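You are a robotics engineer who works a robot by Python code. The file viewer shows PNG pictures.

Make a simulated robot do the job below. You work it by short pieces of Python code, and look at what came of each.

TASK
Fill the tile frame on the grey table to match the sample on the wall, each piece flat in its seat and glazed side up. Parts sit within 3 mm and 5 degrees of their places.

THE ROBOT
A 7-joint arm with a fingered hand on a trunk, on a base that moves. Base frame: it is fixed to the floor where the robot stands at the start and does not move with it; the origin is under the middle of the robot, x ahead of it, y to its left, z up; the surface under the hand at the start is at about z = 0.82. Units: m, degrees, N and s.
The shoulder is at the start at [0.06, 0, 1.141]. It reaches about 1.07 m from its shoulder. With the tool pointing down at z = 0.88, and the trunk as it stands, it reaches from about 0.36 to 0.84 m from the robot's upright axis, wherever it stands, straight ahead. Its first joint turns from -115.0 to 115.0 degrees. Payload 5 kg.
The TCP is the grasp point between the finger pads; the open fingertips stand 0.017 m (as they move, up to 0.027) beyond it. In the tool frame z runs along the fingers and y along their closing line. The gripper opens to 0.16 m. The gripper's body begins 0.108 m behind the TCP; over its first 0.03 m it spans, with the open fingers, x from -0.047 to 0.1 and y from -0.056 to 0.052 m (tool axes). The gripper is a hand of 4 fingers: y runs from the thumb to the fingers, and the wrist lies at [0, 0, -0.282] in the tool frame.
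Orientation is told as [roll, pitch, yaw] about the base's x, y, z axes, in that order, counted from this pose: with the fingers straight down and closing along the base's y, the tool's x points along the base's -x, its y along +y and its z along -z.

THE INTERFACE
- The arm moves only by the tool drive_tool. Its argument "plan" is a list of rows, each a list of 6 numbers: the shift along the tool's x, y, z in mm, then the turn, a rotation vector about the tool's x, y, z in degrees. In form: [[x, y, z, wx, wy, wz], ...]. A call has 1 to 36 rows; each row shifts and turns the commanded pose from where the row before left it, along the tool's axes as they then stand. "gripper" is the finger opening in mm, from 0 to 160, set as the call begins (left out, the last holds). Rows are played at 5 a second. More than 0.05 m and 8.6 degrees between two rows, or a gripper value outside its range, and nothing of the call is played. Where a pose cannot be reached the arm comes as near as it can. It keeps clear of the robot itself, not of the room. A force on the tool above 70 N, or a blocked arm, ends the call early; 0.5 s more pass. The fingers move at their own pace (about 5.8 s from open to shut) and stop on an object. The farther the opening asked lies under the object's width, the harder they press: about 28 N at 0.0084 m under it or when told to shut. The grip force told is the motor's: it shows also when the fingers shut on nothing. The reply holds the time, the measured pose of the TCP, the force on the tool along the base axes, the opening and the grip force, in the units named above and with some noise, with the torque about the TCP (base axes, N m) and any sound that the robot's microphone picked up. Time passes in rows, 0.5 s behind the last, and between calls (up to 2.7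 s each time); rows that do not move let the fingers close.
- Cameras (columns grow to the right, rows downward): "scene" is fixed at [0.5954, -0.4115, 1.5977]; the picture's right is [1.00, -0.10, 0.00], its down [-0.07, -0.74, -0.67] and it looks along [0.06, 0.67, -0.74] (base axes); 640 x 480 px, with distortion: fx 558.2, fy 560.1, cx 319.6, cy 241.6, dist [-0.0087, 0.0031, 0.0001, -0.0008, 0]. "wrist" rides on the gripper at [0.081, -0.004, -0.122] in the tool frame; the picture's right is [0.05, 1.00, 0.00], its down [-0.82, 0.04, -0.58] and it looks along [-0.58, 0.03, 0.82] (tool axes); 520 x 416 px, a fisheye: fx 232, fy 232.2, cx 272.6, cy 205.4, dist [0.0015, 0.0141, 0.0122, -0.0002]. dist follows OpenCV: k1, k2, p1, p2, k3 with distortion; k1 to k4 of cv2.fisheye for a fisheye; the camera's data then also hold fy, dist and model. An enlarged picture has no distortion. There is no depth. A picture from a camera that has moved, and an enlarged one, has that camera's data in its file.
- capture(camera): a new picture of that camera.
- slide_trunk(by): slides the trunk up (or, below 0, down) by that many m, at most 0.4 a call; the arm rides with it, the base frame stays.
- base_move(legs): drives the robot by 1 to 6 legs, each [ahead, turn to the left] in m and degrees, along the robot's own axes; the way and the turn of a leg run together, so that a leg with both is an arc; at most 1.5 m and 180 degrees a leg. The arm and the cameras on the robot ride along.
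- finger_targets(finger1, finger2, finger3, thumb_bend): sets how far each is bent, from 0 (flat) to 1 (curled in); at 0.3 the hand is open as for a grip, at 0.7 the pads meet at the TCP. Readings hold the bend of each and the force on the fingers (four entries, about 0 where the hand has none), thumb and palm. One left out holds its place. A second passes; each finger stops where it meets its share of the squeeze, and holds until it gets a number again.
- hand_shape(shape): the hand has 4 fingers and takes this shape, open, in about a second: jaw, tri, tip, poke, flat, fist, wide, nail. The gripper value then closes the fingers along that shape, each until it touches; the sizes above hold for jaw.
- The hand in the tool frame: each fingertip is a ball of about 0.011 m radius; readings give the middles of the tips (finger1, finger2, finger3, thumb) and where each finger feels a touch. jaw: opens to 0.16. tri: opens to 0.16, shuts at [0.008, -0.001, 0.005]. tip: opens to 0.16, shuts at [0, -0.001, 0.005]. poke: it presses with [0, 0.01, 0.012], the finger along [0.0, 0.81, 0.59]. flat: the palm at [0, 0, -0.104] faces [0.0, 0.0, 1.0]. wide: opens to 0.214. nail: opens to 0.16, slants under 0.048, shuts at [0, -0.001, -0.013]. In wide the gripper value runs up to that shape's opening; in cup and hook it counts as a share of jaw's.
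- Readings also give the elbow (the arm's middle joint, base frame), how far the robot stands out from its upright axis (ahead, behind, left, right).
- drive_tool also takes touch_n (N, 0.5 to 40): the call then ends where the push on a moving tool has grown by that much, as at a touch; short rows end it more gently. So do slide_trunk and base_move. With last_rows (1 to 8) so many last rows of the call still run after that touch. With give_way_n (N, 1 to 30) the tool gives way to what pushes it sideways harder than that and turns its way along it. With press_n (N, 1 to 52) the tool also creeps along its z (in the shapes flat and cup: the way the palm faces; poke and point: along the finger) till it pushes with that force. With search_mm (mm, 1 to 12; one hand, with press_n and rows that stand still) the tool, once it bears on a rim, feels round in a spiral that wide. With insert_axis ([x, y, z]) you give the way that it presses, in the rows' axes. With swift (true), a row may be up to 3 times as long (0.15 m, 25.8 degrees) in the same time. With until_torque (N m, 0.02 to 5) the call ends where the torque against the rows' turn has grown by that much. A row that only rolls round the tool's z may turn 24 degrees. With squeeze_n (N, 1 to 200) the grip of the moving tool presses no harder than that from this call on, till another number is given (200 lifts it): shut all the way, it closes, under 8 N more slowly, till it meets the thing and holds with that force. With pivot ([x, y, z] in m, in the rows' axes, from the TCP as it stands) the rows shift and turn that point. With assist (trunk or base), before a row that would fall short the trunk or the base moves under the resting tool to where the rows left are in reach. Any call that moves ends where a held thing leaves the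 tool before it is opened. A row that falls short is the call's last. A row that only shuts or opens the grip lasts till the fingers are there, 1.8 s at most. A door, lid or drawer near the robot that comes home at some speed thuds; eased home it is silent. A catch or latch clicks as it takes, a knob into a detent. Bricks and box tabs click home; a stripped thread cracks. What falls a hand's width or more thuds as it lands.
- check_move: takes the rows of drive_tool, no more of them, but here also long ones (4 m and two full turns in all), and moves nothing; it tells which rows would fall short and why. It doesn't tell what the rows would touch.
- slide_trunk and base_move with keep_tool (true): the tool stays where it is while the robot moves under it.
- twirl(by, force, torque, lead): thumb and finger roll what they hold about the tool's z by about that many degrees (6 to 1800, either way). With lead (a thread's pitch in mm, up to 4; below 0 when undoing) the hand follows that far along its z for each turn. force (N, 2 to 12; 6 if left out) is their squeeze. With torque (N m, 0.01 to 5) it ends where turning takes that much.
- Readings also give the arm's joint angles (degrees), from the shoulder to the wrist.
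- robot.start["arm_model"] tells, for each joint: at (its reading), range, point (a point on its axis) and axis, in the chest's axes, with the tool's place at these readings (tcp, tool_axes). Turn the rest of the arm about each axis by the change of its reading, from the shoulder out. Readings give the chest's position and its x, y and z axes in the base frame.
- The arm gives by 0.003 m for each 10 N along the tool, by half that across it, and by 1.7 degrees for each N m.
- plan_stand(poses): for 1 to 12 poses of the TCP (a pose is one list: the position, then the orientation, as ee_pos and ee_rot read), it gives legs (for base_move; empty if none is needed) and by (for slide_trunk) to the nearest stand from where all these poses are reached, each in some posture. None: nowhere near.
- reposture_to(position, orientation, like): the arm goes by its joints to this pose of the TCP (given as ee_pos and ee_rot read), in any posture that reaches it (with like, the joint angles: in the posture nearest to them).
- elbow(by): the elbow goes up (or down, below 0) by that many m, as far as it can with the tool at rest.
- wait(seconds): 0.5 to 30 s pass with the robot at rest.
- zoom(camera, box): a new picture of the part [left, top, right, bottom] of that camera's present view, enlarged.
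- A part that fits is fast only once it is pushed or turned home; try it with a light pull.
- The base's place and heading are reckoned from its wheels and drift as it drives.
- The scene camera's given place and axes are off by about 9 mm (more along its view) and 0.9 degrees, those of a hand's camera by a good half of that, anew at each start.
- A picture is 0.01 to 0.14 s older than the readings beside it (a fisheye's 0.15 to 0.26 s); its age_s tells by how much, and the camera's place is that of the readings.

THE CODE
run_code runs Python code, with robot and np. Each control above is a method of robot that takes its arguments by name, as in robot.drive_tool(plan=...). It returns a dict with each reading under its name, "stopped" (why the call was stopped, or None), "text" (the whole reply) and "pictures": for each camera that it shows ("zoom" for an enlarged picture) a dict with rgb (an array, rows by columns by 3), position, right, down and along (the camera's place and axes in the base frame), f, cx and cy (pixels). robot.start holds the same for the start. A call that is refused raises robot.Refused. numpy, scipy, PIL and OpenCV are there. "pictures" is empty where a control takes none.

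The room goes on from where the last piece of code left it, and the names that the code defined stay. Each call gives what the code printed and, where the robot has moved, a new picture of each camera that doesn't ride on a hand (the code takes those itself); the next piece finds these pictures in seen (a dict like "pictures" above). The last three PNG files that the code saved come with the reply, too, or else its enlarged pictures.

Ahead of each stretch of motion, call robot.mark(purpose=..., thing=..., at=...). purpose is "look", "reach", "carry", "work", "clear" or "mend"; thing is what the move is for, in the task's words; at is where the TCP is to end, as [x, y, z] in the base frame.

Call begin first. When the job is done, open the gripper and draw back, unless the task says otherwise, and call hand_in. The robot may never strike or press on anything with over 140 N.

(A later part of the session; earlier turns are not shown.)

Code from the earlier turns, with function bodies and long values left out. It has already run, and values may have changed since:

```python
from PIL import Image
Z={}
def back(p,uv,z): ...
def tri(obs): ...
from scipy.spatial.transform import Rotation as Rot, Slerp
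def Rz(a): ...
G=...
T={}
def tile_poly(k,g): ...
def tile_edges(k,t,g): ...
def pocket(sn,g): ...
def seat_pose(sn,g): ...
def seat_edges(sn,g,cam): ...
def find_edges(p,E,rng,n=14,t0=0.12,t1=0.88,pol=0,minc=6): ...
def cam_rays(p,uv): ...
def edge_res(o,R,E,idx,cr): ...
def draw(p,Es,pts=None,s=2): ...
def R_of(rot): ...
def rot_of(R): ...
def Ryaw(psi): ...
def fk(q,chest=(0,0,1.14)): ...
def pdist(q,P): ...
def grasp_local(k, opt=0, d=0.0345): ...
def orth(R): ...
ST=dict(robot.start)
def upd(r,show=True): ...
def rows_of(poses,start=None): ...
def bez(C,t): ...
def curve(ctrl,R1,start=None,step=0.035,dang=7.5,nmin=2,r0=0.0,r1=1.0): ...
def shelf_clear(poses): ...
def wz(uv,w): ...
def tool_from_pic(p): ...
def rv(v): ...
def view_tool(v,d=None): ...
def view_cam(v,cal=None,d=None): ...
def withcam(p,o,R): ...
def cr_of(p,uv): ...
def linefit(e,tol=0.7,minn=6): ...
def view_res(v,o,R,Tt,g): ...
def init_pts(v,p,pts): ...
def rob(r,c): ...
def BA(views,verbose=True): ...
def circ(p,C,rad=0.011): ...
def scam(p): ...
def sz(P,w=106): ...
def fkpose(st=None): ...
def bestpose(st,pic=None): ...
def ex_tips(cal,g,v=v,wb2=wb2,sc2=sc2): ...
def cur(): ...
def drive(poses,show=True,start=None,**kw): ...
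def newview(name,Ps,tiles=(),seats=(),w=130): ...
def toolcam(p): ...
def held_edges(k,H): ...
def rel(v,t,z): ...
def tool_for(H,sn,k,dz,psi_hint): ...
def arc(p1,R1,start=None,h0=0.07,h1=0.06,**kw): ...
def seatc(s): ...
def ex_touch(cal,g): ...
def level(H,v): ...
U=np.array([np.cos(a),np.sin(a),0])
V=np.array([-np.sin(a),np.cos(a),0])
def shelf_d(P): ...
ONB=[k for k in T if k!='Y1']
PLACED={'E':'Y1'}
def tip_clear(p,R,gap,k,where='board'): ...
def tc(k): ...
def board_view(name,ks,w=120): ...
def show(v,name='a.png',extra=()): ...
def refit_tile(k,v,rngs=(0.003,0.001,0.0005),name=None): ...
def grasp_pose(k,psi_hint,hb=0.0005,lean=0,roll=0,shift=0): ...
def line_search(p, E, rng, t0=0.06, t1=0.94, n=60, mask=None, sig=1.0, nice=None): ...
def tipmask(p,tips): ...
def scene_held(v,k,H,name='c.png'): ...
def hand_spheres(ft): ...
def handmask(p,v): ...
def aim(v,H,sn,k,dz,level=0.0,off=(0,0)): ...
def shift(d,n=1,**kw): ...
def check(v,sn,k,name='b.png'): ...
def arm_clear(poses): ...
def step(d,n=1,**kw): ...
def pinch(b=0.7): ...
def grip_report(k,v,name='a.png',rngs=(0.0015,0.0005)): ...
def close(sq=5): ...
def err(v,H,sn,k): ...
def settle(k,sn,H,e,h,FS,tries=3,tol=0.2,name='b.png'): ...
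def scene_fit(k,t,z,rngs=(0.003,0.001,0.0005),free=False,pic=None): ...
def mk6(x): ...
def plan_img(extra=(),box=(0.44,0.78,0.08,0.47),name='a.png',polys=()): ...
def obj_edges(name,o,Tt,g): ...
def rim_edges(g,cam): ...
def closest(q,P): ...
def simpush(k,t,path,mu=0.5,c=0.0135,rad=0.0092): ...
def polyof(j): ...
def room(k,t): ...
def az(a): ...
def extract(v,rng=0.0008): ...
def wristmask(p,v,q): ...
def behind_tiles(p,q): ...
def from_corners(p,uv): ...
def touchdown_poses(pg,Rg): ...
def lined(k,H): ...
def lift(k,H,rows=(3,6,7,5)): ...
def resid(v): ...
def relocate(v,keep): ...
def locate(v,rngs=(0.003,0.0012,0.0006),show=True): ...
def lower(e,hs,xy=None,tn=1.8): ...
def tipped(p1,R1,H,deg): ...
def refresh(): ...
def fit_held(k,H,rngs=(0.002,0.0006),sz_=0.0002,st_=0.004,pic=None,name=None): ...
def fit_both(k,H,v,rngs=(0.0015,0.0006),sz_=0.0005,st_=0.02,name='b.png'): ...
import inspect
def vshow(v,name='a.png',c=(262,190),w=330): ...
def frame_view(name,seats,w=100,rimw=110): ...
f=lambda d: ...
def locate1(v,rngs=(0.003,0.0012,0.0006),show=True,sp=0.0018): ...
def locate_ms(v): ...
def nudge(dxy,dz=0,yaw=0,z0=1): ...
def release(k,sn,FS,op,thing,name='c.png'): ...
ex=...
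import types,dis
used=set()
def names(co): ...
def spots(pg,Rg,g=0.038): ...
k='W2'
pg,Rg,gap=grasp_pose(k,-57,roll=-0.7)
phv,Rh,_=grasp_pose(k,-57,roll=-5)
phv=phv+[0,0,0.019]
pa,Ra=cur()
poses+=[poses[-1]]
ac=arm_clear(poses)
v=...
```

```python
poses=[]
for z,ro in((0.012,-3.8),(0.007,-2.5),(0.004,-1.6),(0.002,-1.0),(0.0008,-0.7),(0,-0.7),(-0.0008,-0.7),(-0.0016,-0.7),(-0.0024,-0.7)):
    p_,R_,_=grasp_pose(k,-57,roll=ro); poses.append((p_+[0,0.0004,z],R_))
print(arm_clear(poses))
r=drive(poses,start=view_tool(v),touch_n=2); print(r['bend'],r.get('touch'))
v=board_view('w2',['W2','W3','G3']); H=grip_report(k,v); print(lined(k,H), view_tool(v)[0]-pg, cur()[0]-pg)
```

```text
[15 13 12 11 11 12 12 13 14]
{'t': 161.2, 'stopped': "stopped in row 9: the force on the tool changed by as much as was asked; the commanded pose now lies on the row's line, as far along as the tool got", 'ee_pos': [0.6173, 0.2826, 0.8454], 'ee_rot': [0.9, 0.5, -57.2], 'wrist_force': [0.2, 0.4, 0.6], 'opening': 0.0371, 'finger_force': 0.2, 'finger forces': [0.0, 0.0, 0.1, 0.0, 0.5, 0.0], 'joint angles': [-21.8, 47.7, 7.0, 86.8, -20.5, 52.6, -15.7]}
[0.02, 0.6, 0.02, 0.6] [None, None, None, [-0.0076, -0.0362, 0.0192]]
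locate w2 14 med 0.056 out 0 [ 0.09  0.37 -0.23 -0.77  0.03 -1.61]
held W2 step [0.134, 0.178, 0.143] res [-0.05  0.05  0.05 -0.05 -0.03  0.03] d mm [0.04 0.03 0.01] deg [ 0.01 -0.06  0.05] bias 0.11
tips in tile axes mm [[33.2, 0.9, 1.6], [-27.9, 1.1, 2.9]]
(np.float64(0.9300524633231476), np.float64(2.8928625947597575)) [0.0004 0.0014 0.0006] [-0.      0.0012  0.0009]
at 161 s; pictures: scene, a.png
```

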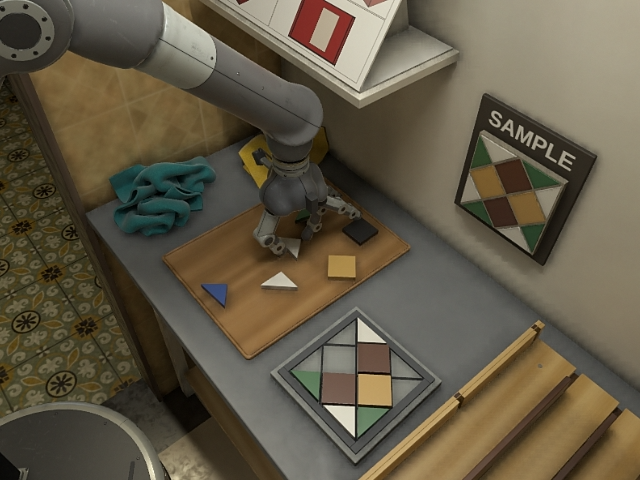

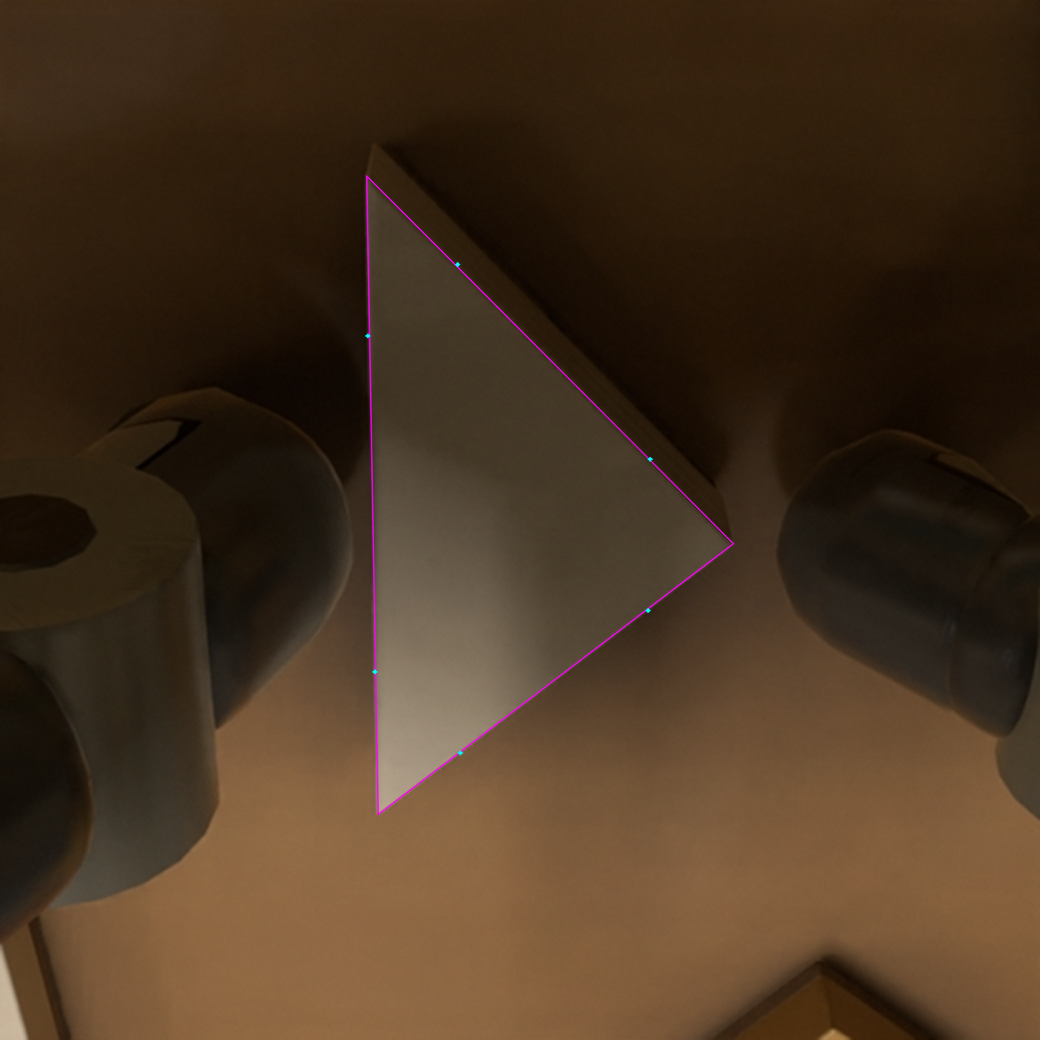

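```python
r=upd(robot.drive_tool(plan=[[-0.8,-0.2,0.5,0,0,0],[0]*6])); print(r.get('touch'))
v=board_view('w2',['W2','W3','G3']); H=grip_report(k,v); lat,el=lined(k,H); print(lat,el)
def lift_dir(k,H,steps):
    R=cur()[1]; r=upd(robot.drive_tool(plan=[[*map(float,R.T@np.array(d)),0,0,0] for d in steps])); print(r['bend'],r.get('touch'))
    H2,_=fit_held(k,H,name='b.png',rngs=(0.001,0.0005),sz_=0.0004,st_=0.01)
    return H2,(not r['stopped']) and np.linalg.norm(H2[0]-H[0])<0.001 and Rot.from_matrix(H[1].T@H2[1]).magnitude()<0.025
if abs(lat)<0.7 and el<2.9:
    close(); H,_=fit_held(k,H,name='a.png',rngs=(0.0015,0.0005)); print(lined(k,H))
    if 0.025<ST['opening']<0.031 and abs(lined(k,H)[0])<1.5:
        sn='Ws'; p1,R1=tool_for(H,sn,k,0.0135,-142)
        robot.mark(purpose='carry',thing='white triangle tile',at=p1.tolist())
        Zu=np.array([0,0,1.]); steps=[-U*2.5+Zu*3,-U*6+Zu*7,-U*8+Zu*7,-U*7+Zu*5]
        print(arm_clear([(cur()[0]+d/1000,cur()[1]) for d in np.cumsum(steps,0)]))
        H2,ok=lift_dir(k,H,steps); print(ok)
```

```text
{'t': 161.6, 'stopped': None, 'ee_pos': [0.6178, 0.2812, 0.8452], 'ee_rot': [1.0, 0.5, -57.2], 'wrist_force': [0.1, -0.6, 0.8], 'opening': 0.0371, 'finger_force': 0.0, 'finger forces': [0.0, 0.0, 0.0, 0.0, 0.3, 0.0], 'joint angles': [-21.7, 47.7, 7.0, 86.9, -20.5, 52.5, -15.7]}
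None
locate w2 14 med 0.055 out 0 [ 0.1   1.61 -0.23  0.19 -0.05 -1.23]
held W2 step [0.127, 0.181, 0.143] res [-0.06  0.06  0.05 -0.05 -0.01  0.01] d mm [0.01 0.06 0.01] deg [-0.01 -0.06  0.01] bias 0.1
tips in tile axes mm [[33.2, 0.9, 1.5], [-27.9, 1.1, 2.8]]
0.9037802633113478 2.7968809017858094
at 162 s; pictures: scene, a.png
```

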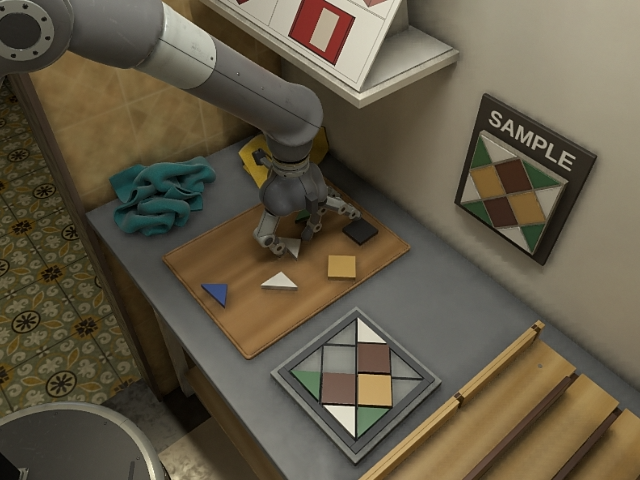

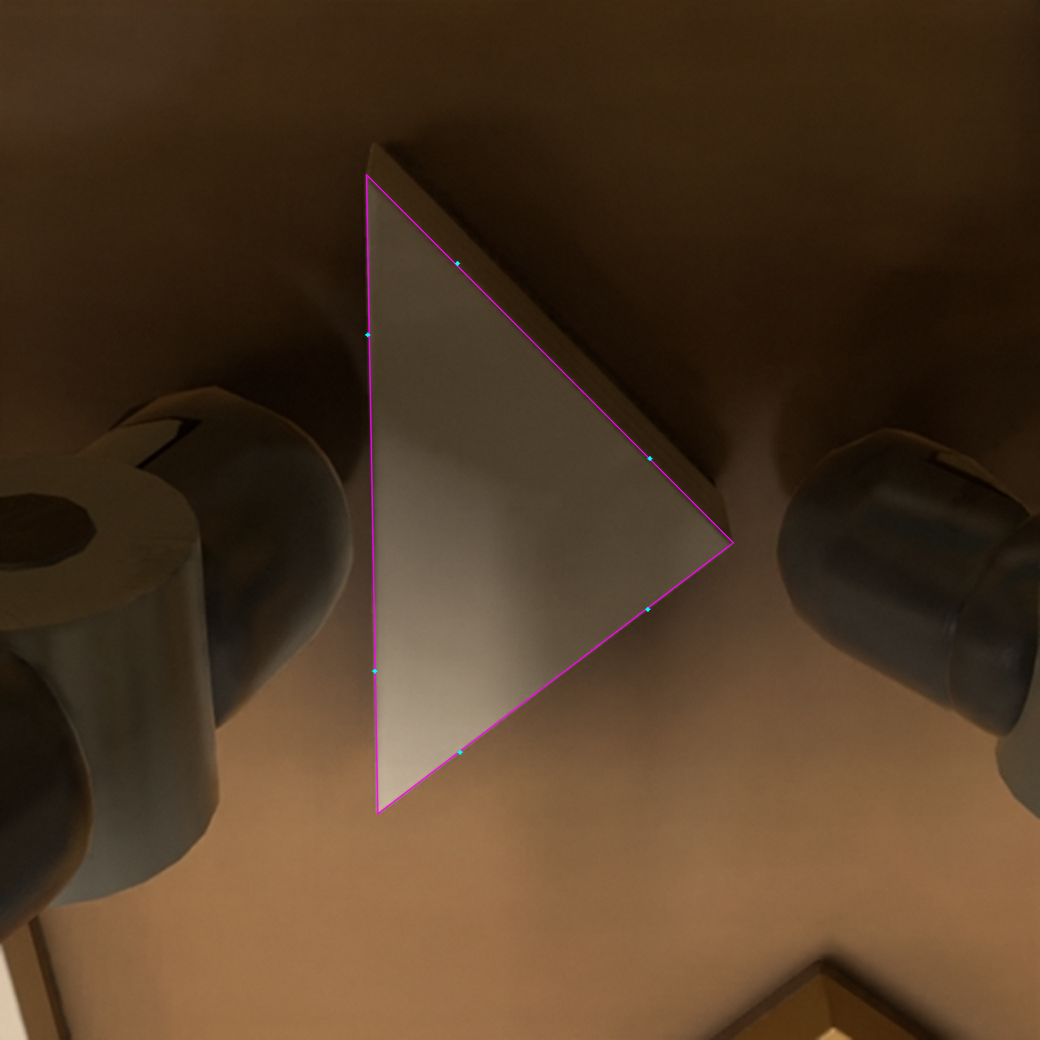

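```python
def close(sq=5,dz=0.0):
    r=upd(robot.drive_tool(plan=[[0,0,dz,0,0,0]]+[[0]*6]*(2 if dz else 0),gripper=0,squeeze_n=sq)); print(r['bend'],r['fingertips'],r.get('touch'),r.get('mean force')); return r
close(dz=0.5); v=board_view('w2',['W2','W3','G3']); H=grip_report(k,v); print(lined(k,H))
if 0.025<ST['opening']<0.031 and abs(lined(k,H)[0])<1.5:
    sn='Ws'; p1,R1=tool_for(H,sn,k,0.0135,-142)
    robot.mark(purpose='carry',thing='white triangle tile',at=p1.tolist())
    Zu=np.array([0,0,1.]); steps=[-U*2.5+Zu*3,-U*6+Zu*7,-U*8+Zu*7,-U*7+Zu*5]
    print(arm_clear([(cur()[0]+d/1000,cur()[1]) for d in np.cumsum(steps,0)]))
    H2,ok=lift_dir(k,H,steps); print(ok)
```

```text
{'t': 163.1, 'stopped': None, 'ee_pos': [0.6185, 0.2814, 0.8454], 'ee_rot': [0.9, 0.5, -57.2], 'wrist_force': [0.0, -0.8, 1.4], 'opening': 0.0289, 'finger_force': 5.1, 'finger forces': [0.0, 4.7, 0.7, 0.0, 5.9, 0.0], 'joint angles': [-21.7, 47.8, 7.0, 86.6, -20.6, 52.7, -15.8]}
[0.18, 0.63, 0.18, 0.62] [[0.0301, 0.1064, -0.0012], [0.0001, 0.0246, 0.006], [-0.0296, 0.1058, -0.0015], [-0.0008, -0.0281, 0.0035]] [None, [0.0003, 0.0157, 0.0071], [-0.03, 0.1061, 0.0075], [-0.0007, -0.0213, 0.0096]] [-1.1, -0.08, 2.14]
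locate w2 14 med 0.036 out 0 [-0.94  0.34 -1.18 -0.33  0.13 -5.71]
held W2 step [0.122, 0.207, 0.137] res [-0.06  0.06  0.07 -0.08 -0.05  0.05] d mm [0.05 0.02 0.  ] deg [ 0.05 -0.1  -0.29] bias 0.06
tips in tile axes mm [[28.2, 0.1, 1.3], [-24.5, 0.1, 3.2]]
(np.float64(0.05577075359850486), np.float64(3.1647855668396816))
[10 10 13 17]
{'t': 164.4, 'stopped': None, 'ee_pos': [0.5993, 0.2678, 0.8662], 'ee_rot': [0.8, 0.1, -57.1], 'wrist_force': [1.6, -0.4, -0.7], 'opening': 0.0288, 'finger_force': 4.9, 'finger forces': [0.0, 4.6, 0.0, 0.1, 4.7, 0.0], 'joint angles': [-21.1, 43.1, 7.1, 92.1, -20.3, 51.7, -15.5]}
[0.23, 0.63, 0.23, 0.62] [None, [0.0005, 0.0159, 0.0073], None, [-0.0001, -0.0174, 0.0072]]
held W2 step [0.099, 0.126, 0.092] res [-0.05  0.04  0.02 -0.04 -0.   -0.  ] d mm [ 0.01  0.04 -0.05] deg [-0.03 -0.19  0.13] bias 0.01
True
at 164 s; pictures: scene, a.png, b.png
```

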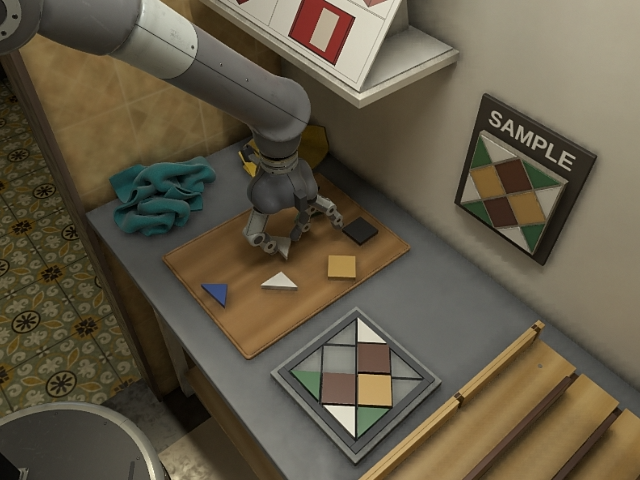

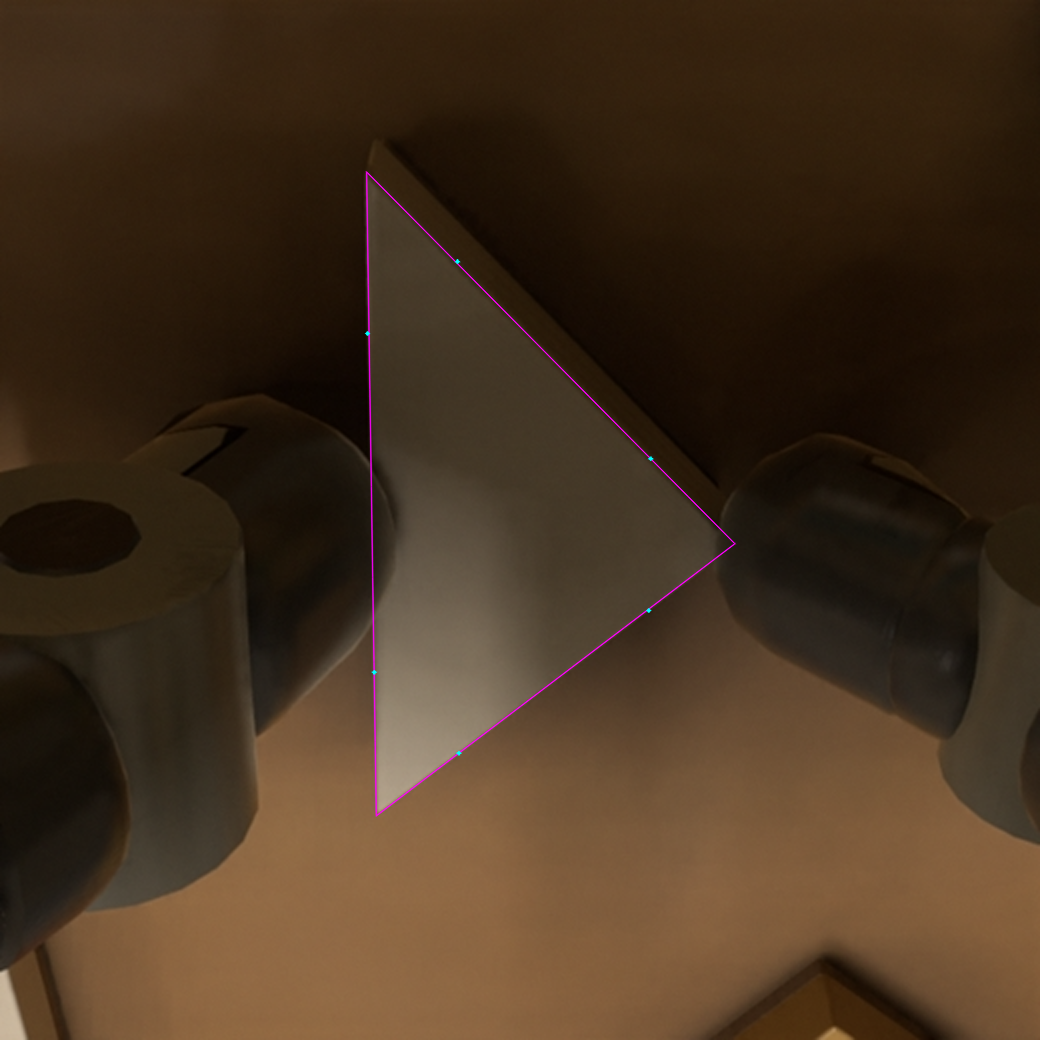

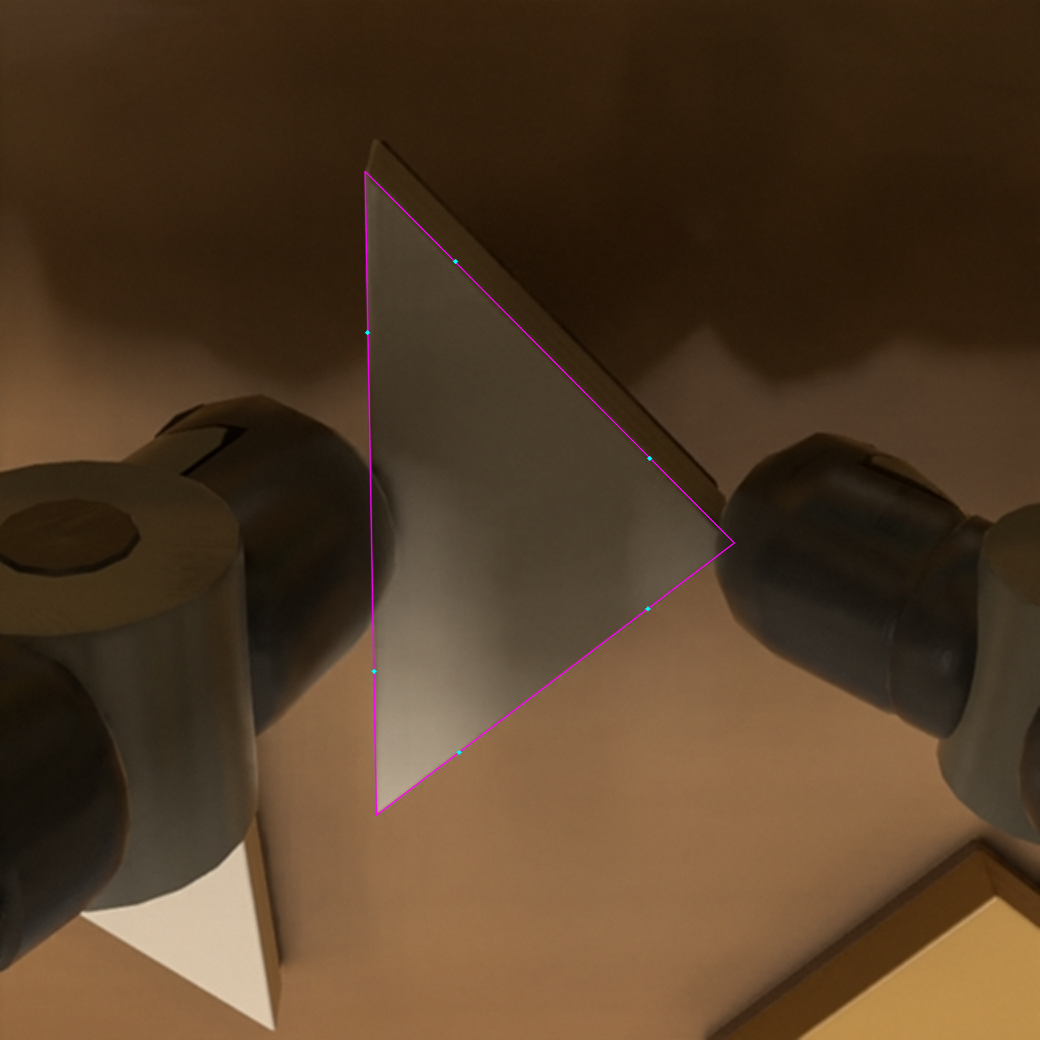

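```python
ONB.remove(k)
print('K before',T['K']); T['K']=scene_fit('K',T['K'],G['zt'],rngs=(0.003,0.001,0.0005))
def aim(sn,b=0.45): a=seat_pose(sn,G)[0][2]; return -b*np.array([np.cos(a),np.sin(a)])
p1,R1=tool_for((H2[0],H[1]),sn,k,0.0145,-142); p1[:2]+=aim(sn)/1000
poses=arc(p1,R1,h0=0.012,h1=0.008,step=0.03); poses+=[poses[-1]]*3; print(rot_of(R1),arm_clear(poses),np.round([p[2] for p,R in poses],4))
print(robot.check_move(plan=rows_of(poses))['text'][:300])
if arm_clear(poses).min()>=12:
    r=drive(poses); print(r['bend'],r.get('touch'))
    FS=['W','Wn','En','Ne']
    v=frame_view('f',FS); H3=fit_both(k,H2,v,rngs=(0.001,0.0005),sz_=0.0003,st_=0.008); e=err(v,H3,sn,k); err(v,H2,sn,k); print(aim(sn))
```

```text
K before [0.7463 0.3079 0.6552]
K [0.7462 0.308 ] 37.6 [-0.    0.01 -0.06 -0.06  0.    0.01 -0.05 -0.07]
[   0.7318    0.2878 -142.3636] [ 17  20  24  30  36  43  51  59  67  76  87  99 111 122 133 142 150 154 154 154 154] [0.8711 0.8733 0.8745 0.8752 0.8758 0.8761 0.8763 0.8764 0.8765 0.8764 0.8762 0.876  0.8757 0.8753 0.8747 0.8739 0.8726 0.8685 0.8685 0.8685 0.8685]
every row is in reach
fingertips at the last pose, as now bent (base frame): [[0.719, -0.038, 0.87], [0.649, 0.004, 0.863], [0.672, -0.074, 0.869], [0.617, 0.045, 0.865]]
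{'t': 168.8, 'stopped': None, 'ee_pos': [0.6345, 0.0236, 0.8702], 'ee_rot': [0.7, 0.3, -142.3], 'wrist_force': [-0.1, -0.1, -0.4], 'opening': 0.0288, 'finger_force': 5.1, 'finger forces': [0.0, 4.7, 0.1, 0.1, 4.6, 0.1], 'joint angles': [-12.9, 40.4, -13.8, 97.8, -0.5, 49.7, 32.4]}
[0.23, 0.63, 0.23, 0.62] [None, [0.0002, 0.0159, 0.0063], None, [-0.0005, -0.0176, 0.0066]]
locate f 58 med 0.072 out 0 [-0.14  0.64 -0.68  0.57 -0.19  0.73]
both W2 [0.059, 0.216, 0.123] [0.475, 0.104] res [-0.1   0.07  0.03 -0.02 -0.   -0.02 -0.03 -0.03 -0.    0.01] d mm [-0.   -0.24 -0.28] deg [ 0.09 -0.23 -0.08] bias [0.03 0.04]
tile vs seat: xy mm [-0.83  1.23] height 14.73 yaw 0.13 tilt [-0.29  0.26] gaps [ 1.75 -0.76  1.84] corner z [14.9 14.7 14.6]
tile vs seat: xy mm [-0.69  1.4 ] height 15.0 yaw 0.21 tilt [-0.07  0.14] gaps [ 1.61 -0.85  1.98] corner z [15.1 15.  15. ]
[-0.2753  0.356 ]
at 169 s; pictures: scene, b.png
```

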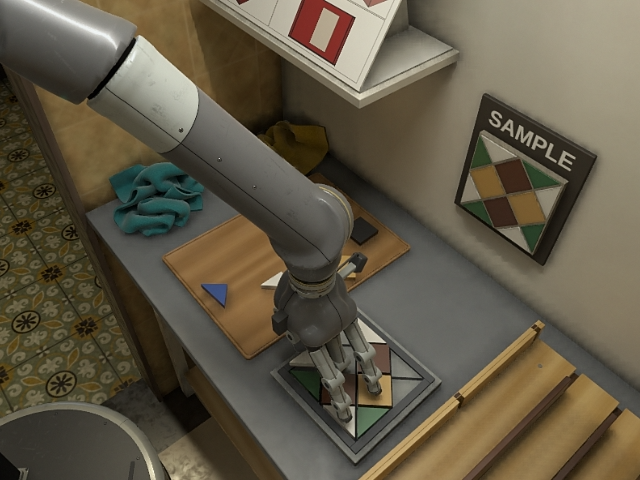

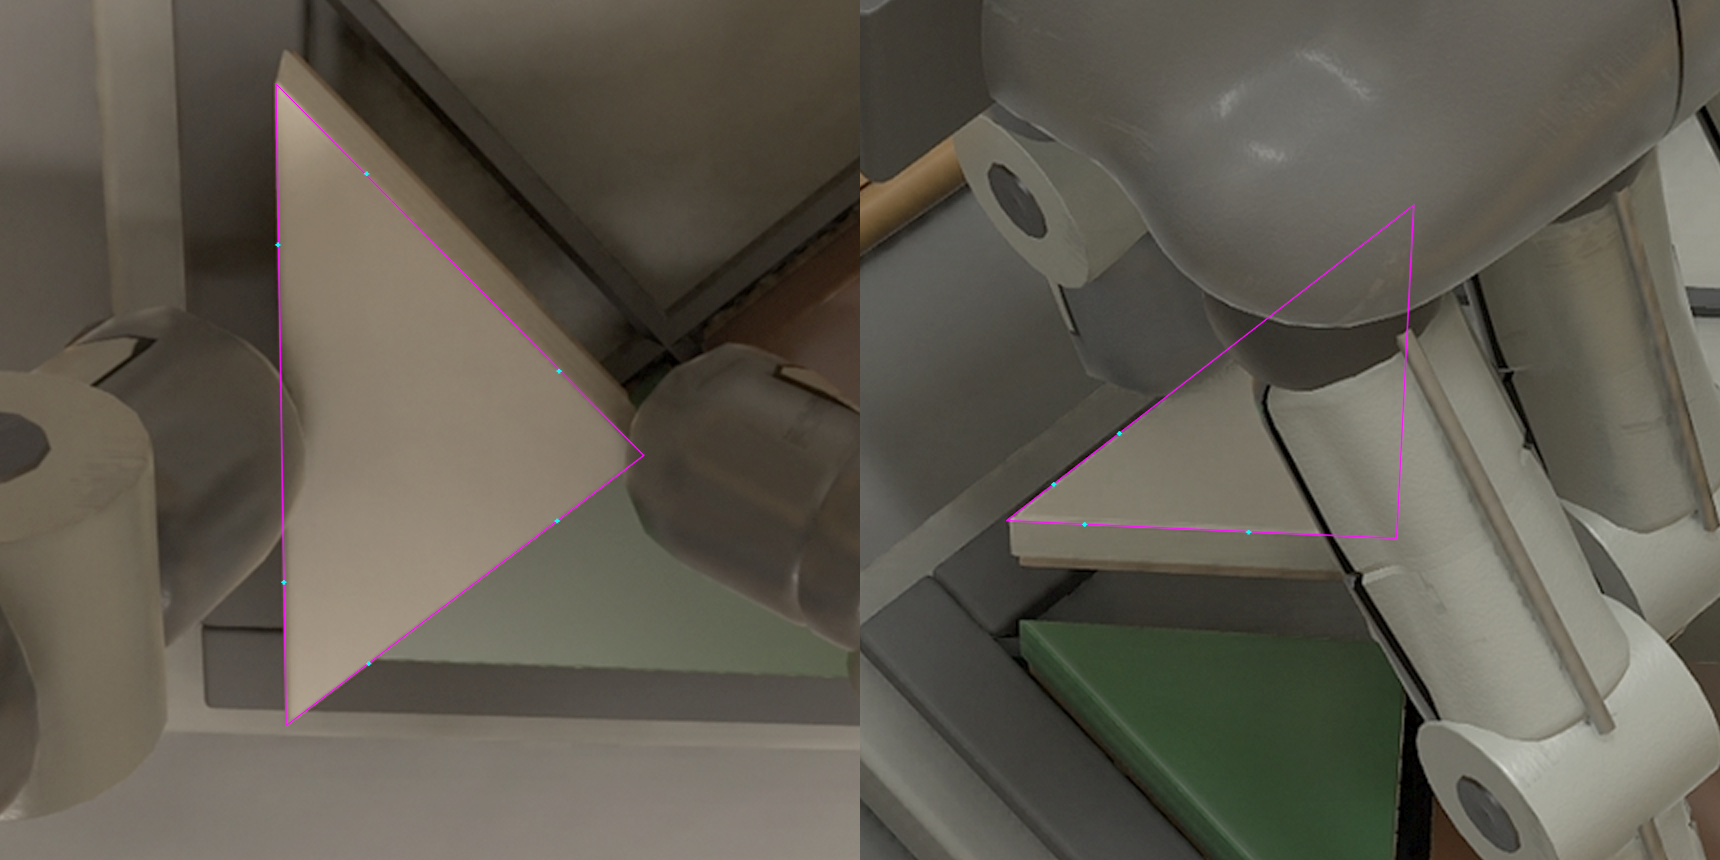

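```python
nudge([0.5,-0.7],-2.6,z0=3)
v=frame_view('f',FS); H4=fit_both(k,H3,v,rngs=(0.001,0.0005),sz_=0.0003,st_=0.008); e=err(v,H4,sn,k)
if e['gap']>0.1 and np.linalg.norm(e['xy']-aim(sn))<0.5:
    v=release(k,sn,FS,37,'white triangle tile')
```

```text
{'t': 169.7, 'stopped': None, 'ee_pos': [0.6351, 0.0224, 0.8666], 'ee_rot': [0.6, 0.3, -142.3], 'wrist_force': [-0.1, 0.2, -0.9], 'opening': 0.0288, 'finger_force': 5.2, 'finger forces': [0.1, 4.7, 0.0, 0.1, 4.5, 0.0], 'joint angles': [-12.8, 40.7, -13.7, 97.7, -0.3, 49.5, 32.3]}
[None, [-0.0001, 0.0165, 0.0069], None, [-0.0003, -0.0173, 0.0064]]
locate f 56 med 0.079 out 0 [ 0.23  0.19 -0.71 -0.14 -0.67  0.16]
both W2 [0.062, 0.239, 0.113] [0.471, 0.107] res [-0.1   0.08  0.02  0.01  0.02 -0.04 -0.05 -0.05  0.01  0.01] d mm [ 0.   -0.22 -0.46] deg [ 0.08 -0.19  0.05] bias [0.08 0.03]
tile vs seat: xy mm [-0.39  0.42] height 11.33 yaw 0.2 tilt [-0.46  0.32] gaps [1.19 0.12 1.05] corner z [11.5 11.3 11.1]
{'t': 171.0, 'stopped': None, 'ee_pos': [0.6351, 0.0225, 0.8669], 'ee_rot': [0.7, 0.3, -142.3], 'wrist_force': [0.6, -0.3, -0.5], 'opening': 0.0361, 'finger_force': 0.1, 'finger forces': [0.1, 0.0, 0.0, 0.0, 0.0, 0.0], 'joint angles': [-12.8, 40.7, -13.7, 97.7, -0.3, 49.5, 32.3]}
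[0.04, 0.61, 0.04, 0.61] [[0.0297, 0.1228, -0.0135], [0.0, 0.0294, 0.0069], [-0.0297, 0.1208, -0.0116], [0.0003, -0.0308, 0.004]] None 75, 0.24]
robot x, y, heading: [0.0015, 0.0028, 0.1]
stands out: [0.751, 0.302, 0.345, 0.345]
chest position: [-0.0004, -0.0009, 1.1406]
chest axes: [[1.0, 0.0, 0.0], [0.0, 1.0, 0.0], [0.0, 0.0, 1.0]]
locate f 72 med 0.069 out 0 [ 0.42  0.25 -0.64 -0.46 -1.09 -0.1 ]
both W2 [0.1, 0.409, 0.433] [0.428, 0.222] res [-0.    0.    0.01  0.01  0.    0.   -0.02 -0.02 -0.02  0.01] d mm [-0.02 -0.01 -0.38] deg [-0.2  -0.35  0.02] bias [0.14 0.05]
tile vs seat: xy mm [-0.01 -0.07] height -0.38 yaw 0.02 tilt [-0.05  0.4 ] gaps [0.8  0.84 0.71] corner z [-0.3 -0.6 -0.3]
at 171 s; pictures: scene, b.png, c.png
```

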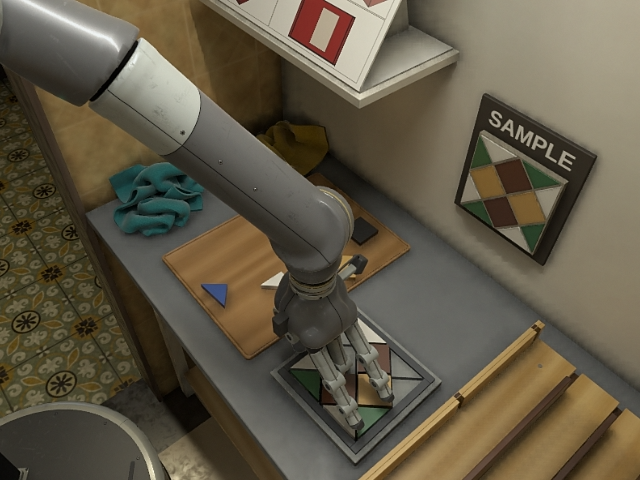

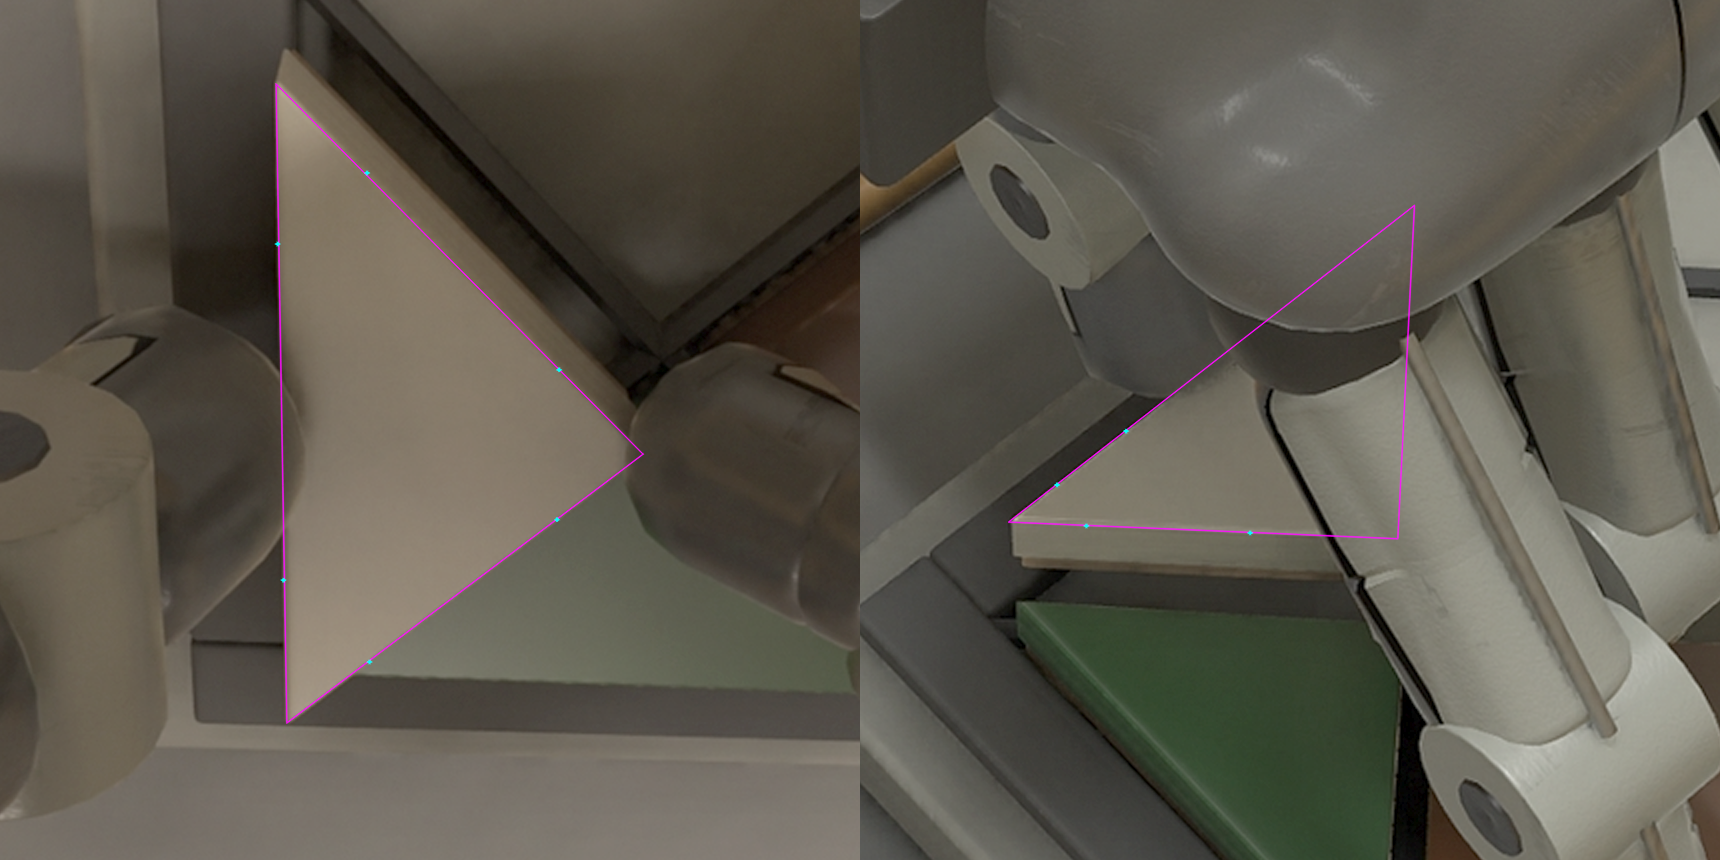

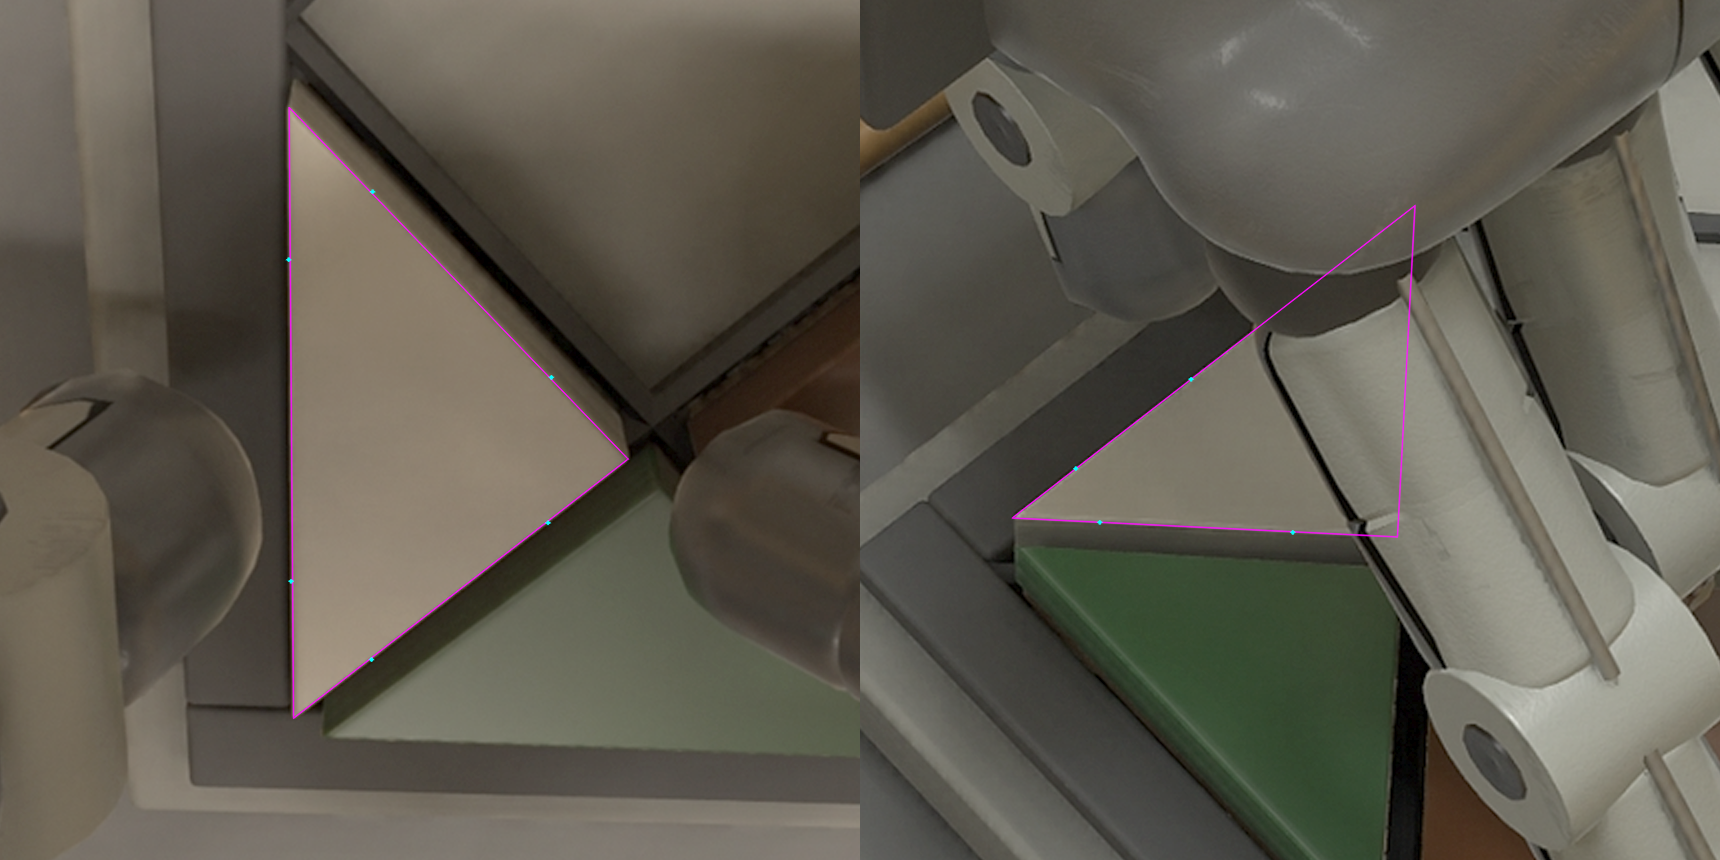

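```python
PLACED['Ws']='W2'
k='G2'
for ln in(15,18,20,22,24,26):
    p_,R_,_=grasp_pose(k,-148,lean=ln); print(ln,rot_of(R_),arm_clear([(p_+[0,0,z],R_) for z in(0,0.005,0.015,0.022,0.03)]),tip_clear(p_+[0,0,0.003],R_,0.037,k))
for j in('G2','G3','K','Y2','W3'):
    P_=tile_edges(j,T[j],G)[:,0]; print(j,np.round(np.c_[P_@U,P_@V],4).tolist())
bd=back(scam(Z['board']),[[33,220],[398,24],[613,197],[233,456]],0.826); print(np.round(np.c_[bd@U,bd@V],4))
pc=scam(sz([0.63,0.47,0.84],200)); Image.fromarray((255*(draw(pc,[tile_edges(j,T[j],G) for j in ONB])/255.)**0.6).astype(np.uint8)).save('a.png')
pc=scam(Z['board']); Image.fromarray((255*(draw(pc,[tile_edges(j,T[j],G) for j in ONB])/255.)**0.6).astype(np.uint8)).save('b.png')
```

```text
15 [   0.       15.     -148.1891] [ -5  -8 -15 -19 -24] {'f2': (18.4, 'G3'), 'th': (64.7, 'G3'), 'f1': (21.2, 'K'), 'f3': (25.8, 'K'), 'f1s': (26.3, 'K'), 'f3s': (13.7, 'G3')}
18 [  -0.       18.     -148.1891] [  9   6  -1  -6 -13] {'f2': (18.4, 'G3'), 'th': (64.7, 'G3'), 'f1': (22.4, 'K'), 'f3': (25.6, 'K'), 'f1s': (27.0, 'G3'), 'f3s': (13.7, 'G3')}
20 [   0.       20.     -148.1891] [18 15  7  1 -5] {'f2': (18.4, 'G3'), 'th': (64.7, 'G3'), 'f1': (23.2, 'K'), 'f3': (25.4, 'K'), 'f1s': (27.2, 'G3'), 'f3s': (13.6, 'G3')}
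22 [   0.       22.     -148.1891] [28 24 15  9  3] {'f2': (18.5, 'G3'), 'th': (64.6, 'G3'), 'f1': (23.9, 'K'), 'f3': (25.2, 'K'), 'f1s': (27.3, 'G3'), 'f3s': (13.6, 'G3')}
24 [   0.       24.     -148.1891] [36 32 24 18 13] {'f2': (18.5, 'G3'), 'th': (64.6, 'G3'), 'f1': (24.6, 'K'), 'f3': (25.1, 'K'), 'f1s': (27.4, 'G3'), 'f3s': (13.5, 'G3')}
26 [   0.       26.     -148.1891] [45 41 33 28 22] {'f2': (18.5, 'G3'), 'th': (64.6, 'G3'), 'f1': (25.3, 'K'), 'f3': (24.9, 'K'), 'f1s': (27.5, 'G3'), 'f3s': (13.5, 'G3')}
G2 [[0.7741, 0.0055], [0.7397, -0.0256], [0.8052, -0.0289]]
G3 [[0.7439, -0.0505], [0.7049, -0.0756], [0.7689, -0.0896]]
K [[0.8146, -0.1955], [0.8121, -0.1462], [0.7628, -0.1487], [0.7653, -0.198]]
Y2 [[0.7362, -0.2168], [0.6991, -0.1842], [0.6666, -0.2213], [0.7037, -0.2539]]
W3 [[0.6081, -0.1609], [0.5618, -0.1628], [0.61, -0.2072]]
[[ 0.4675  0.007 ]
 [ 0.8312  0.0099]
 [ 0.8342 -0.2545]
 [ 0.4699 -0.2599]]
at 171 s; pictures: a.png, b.png
```

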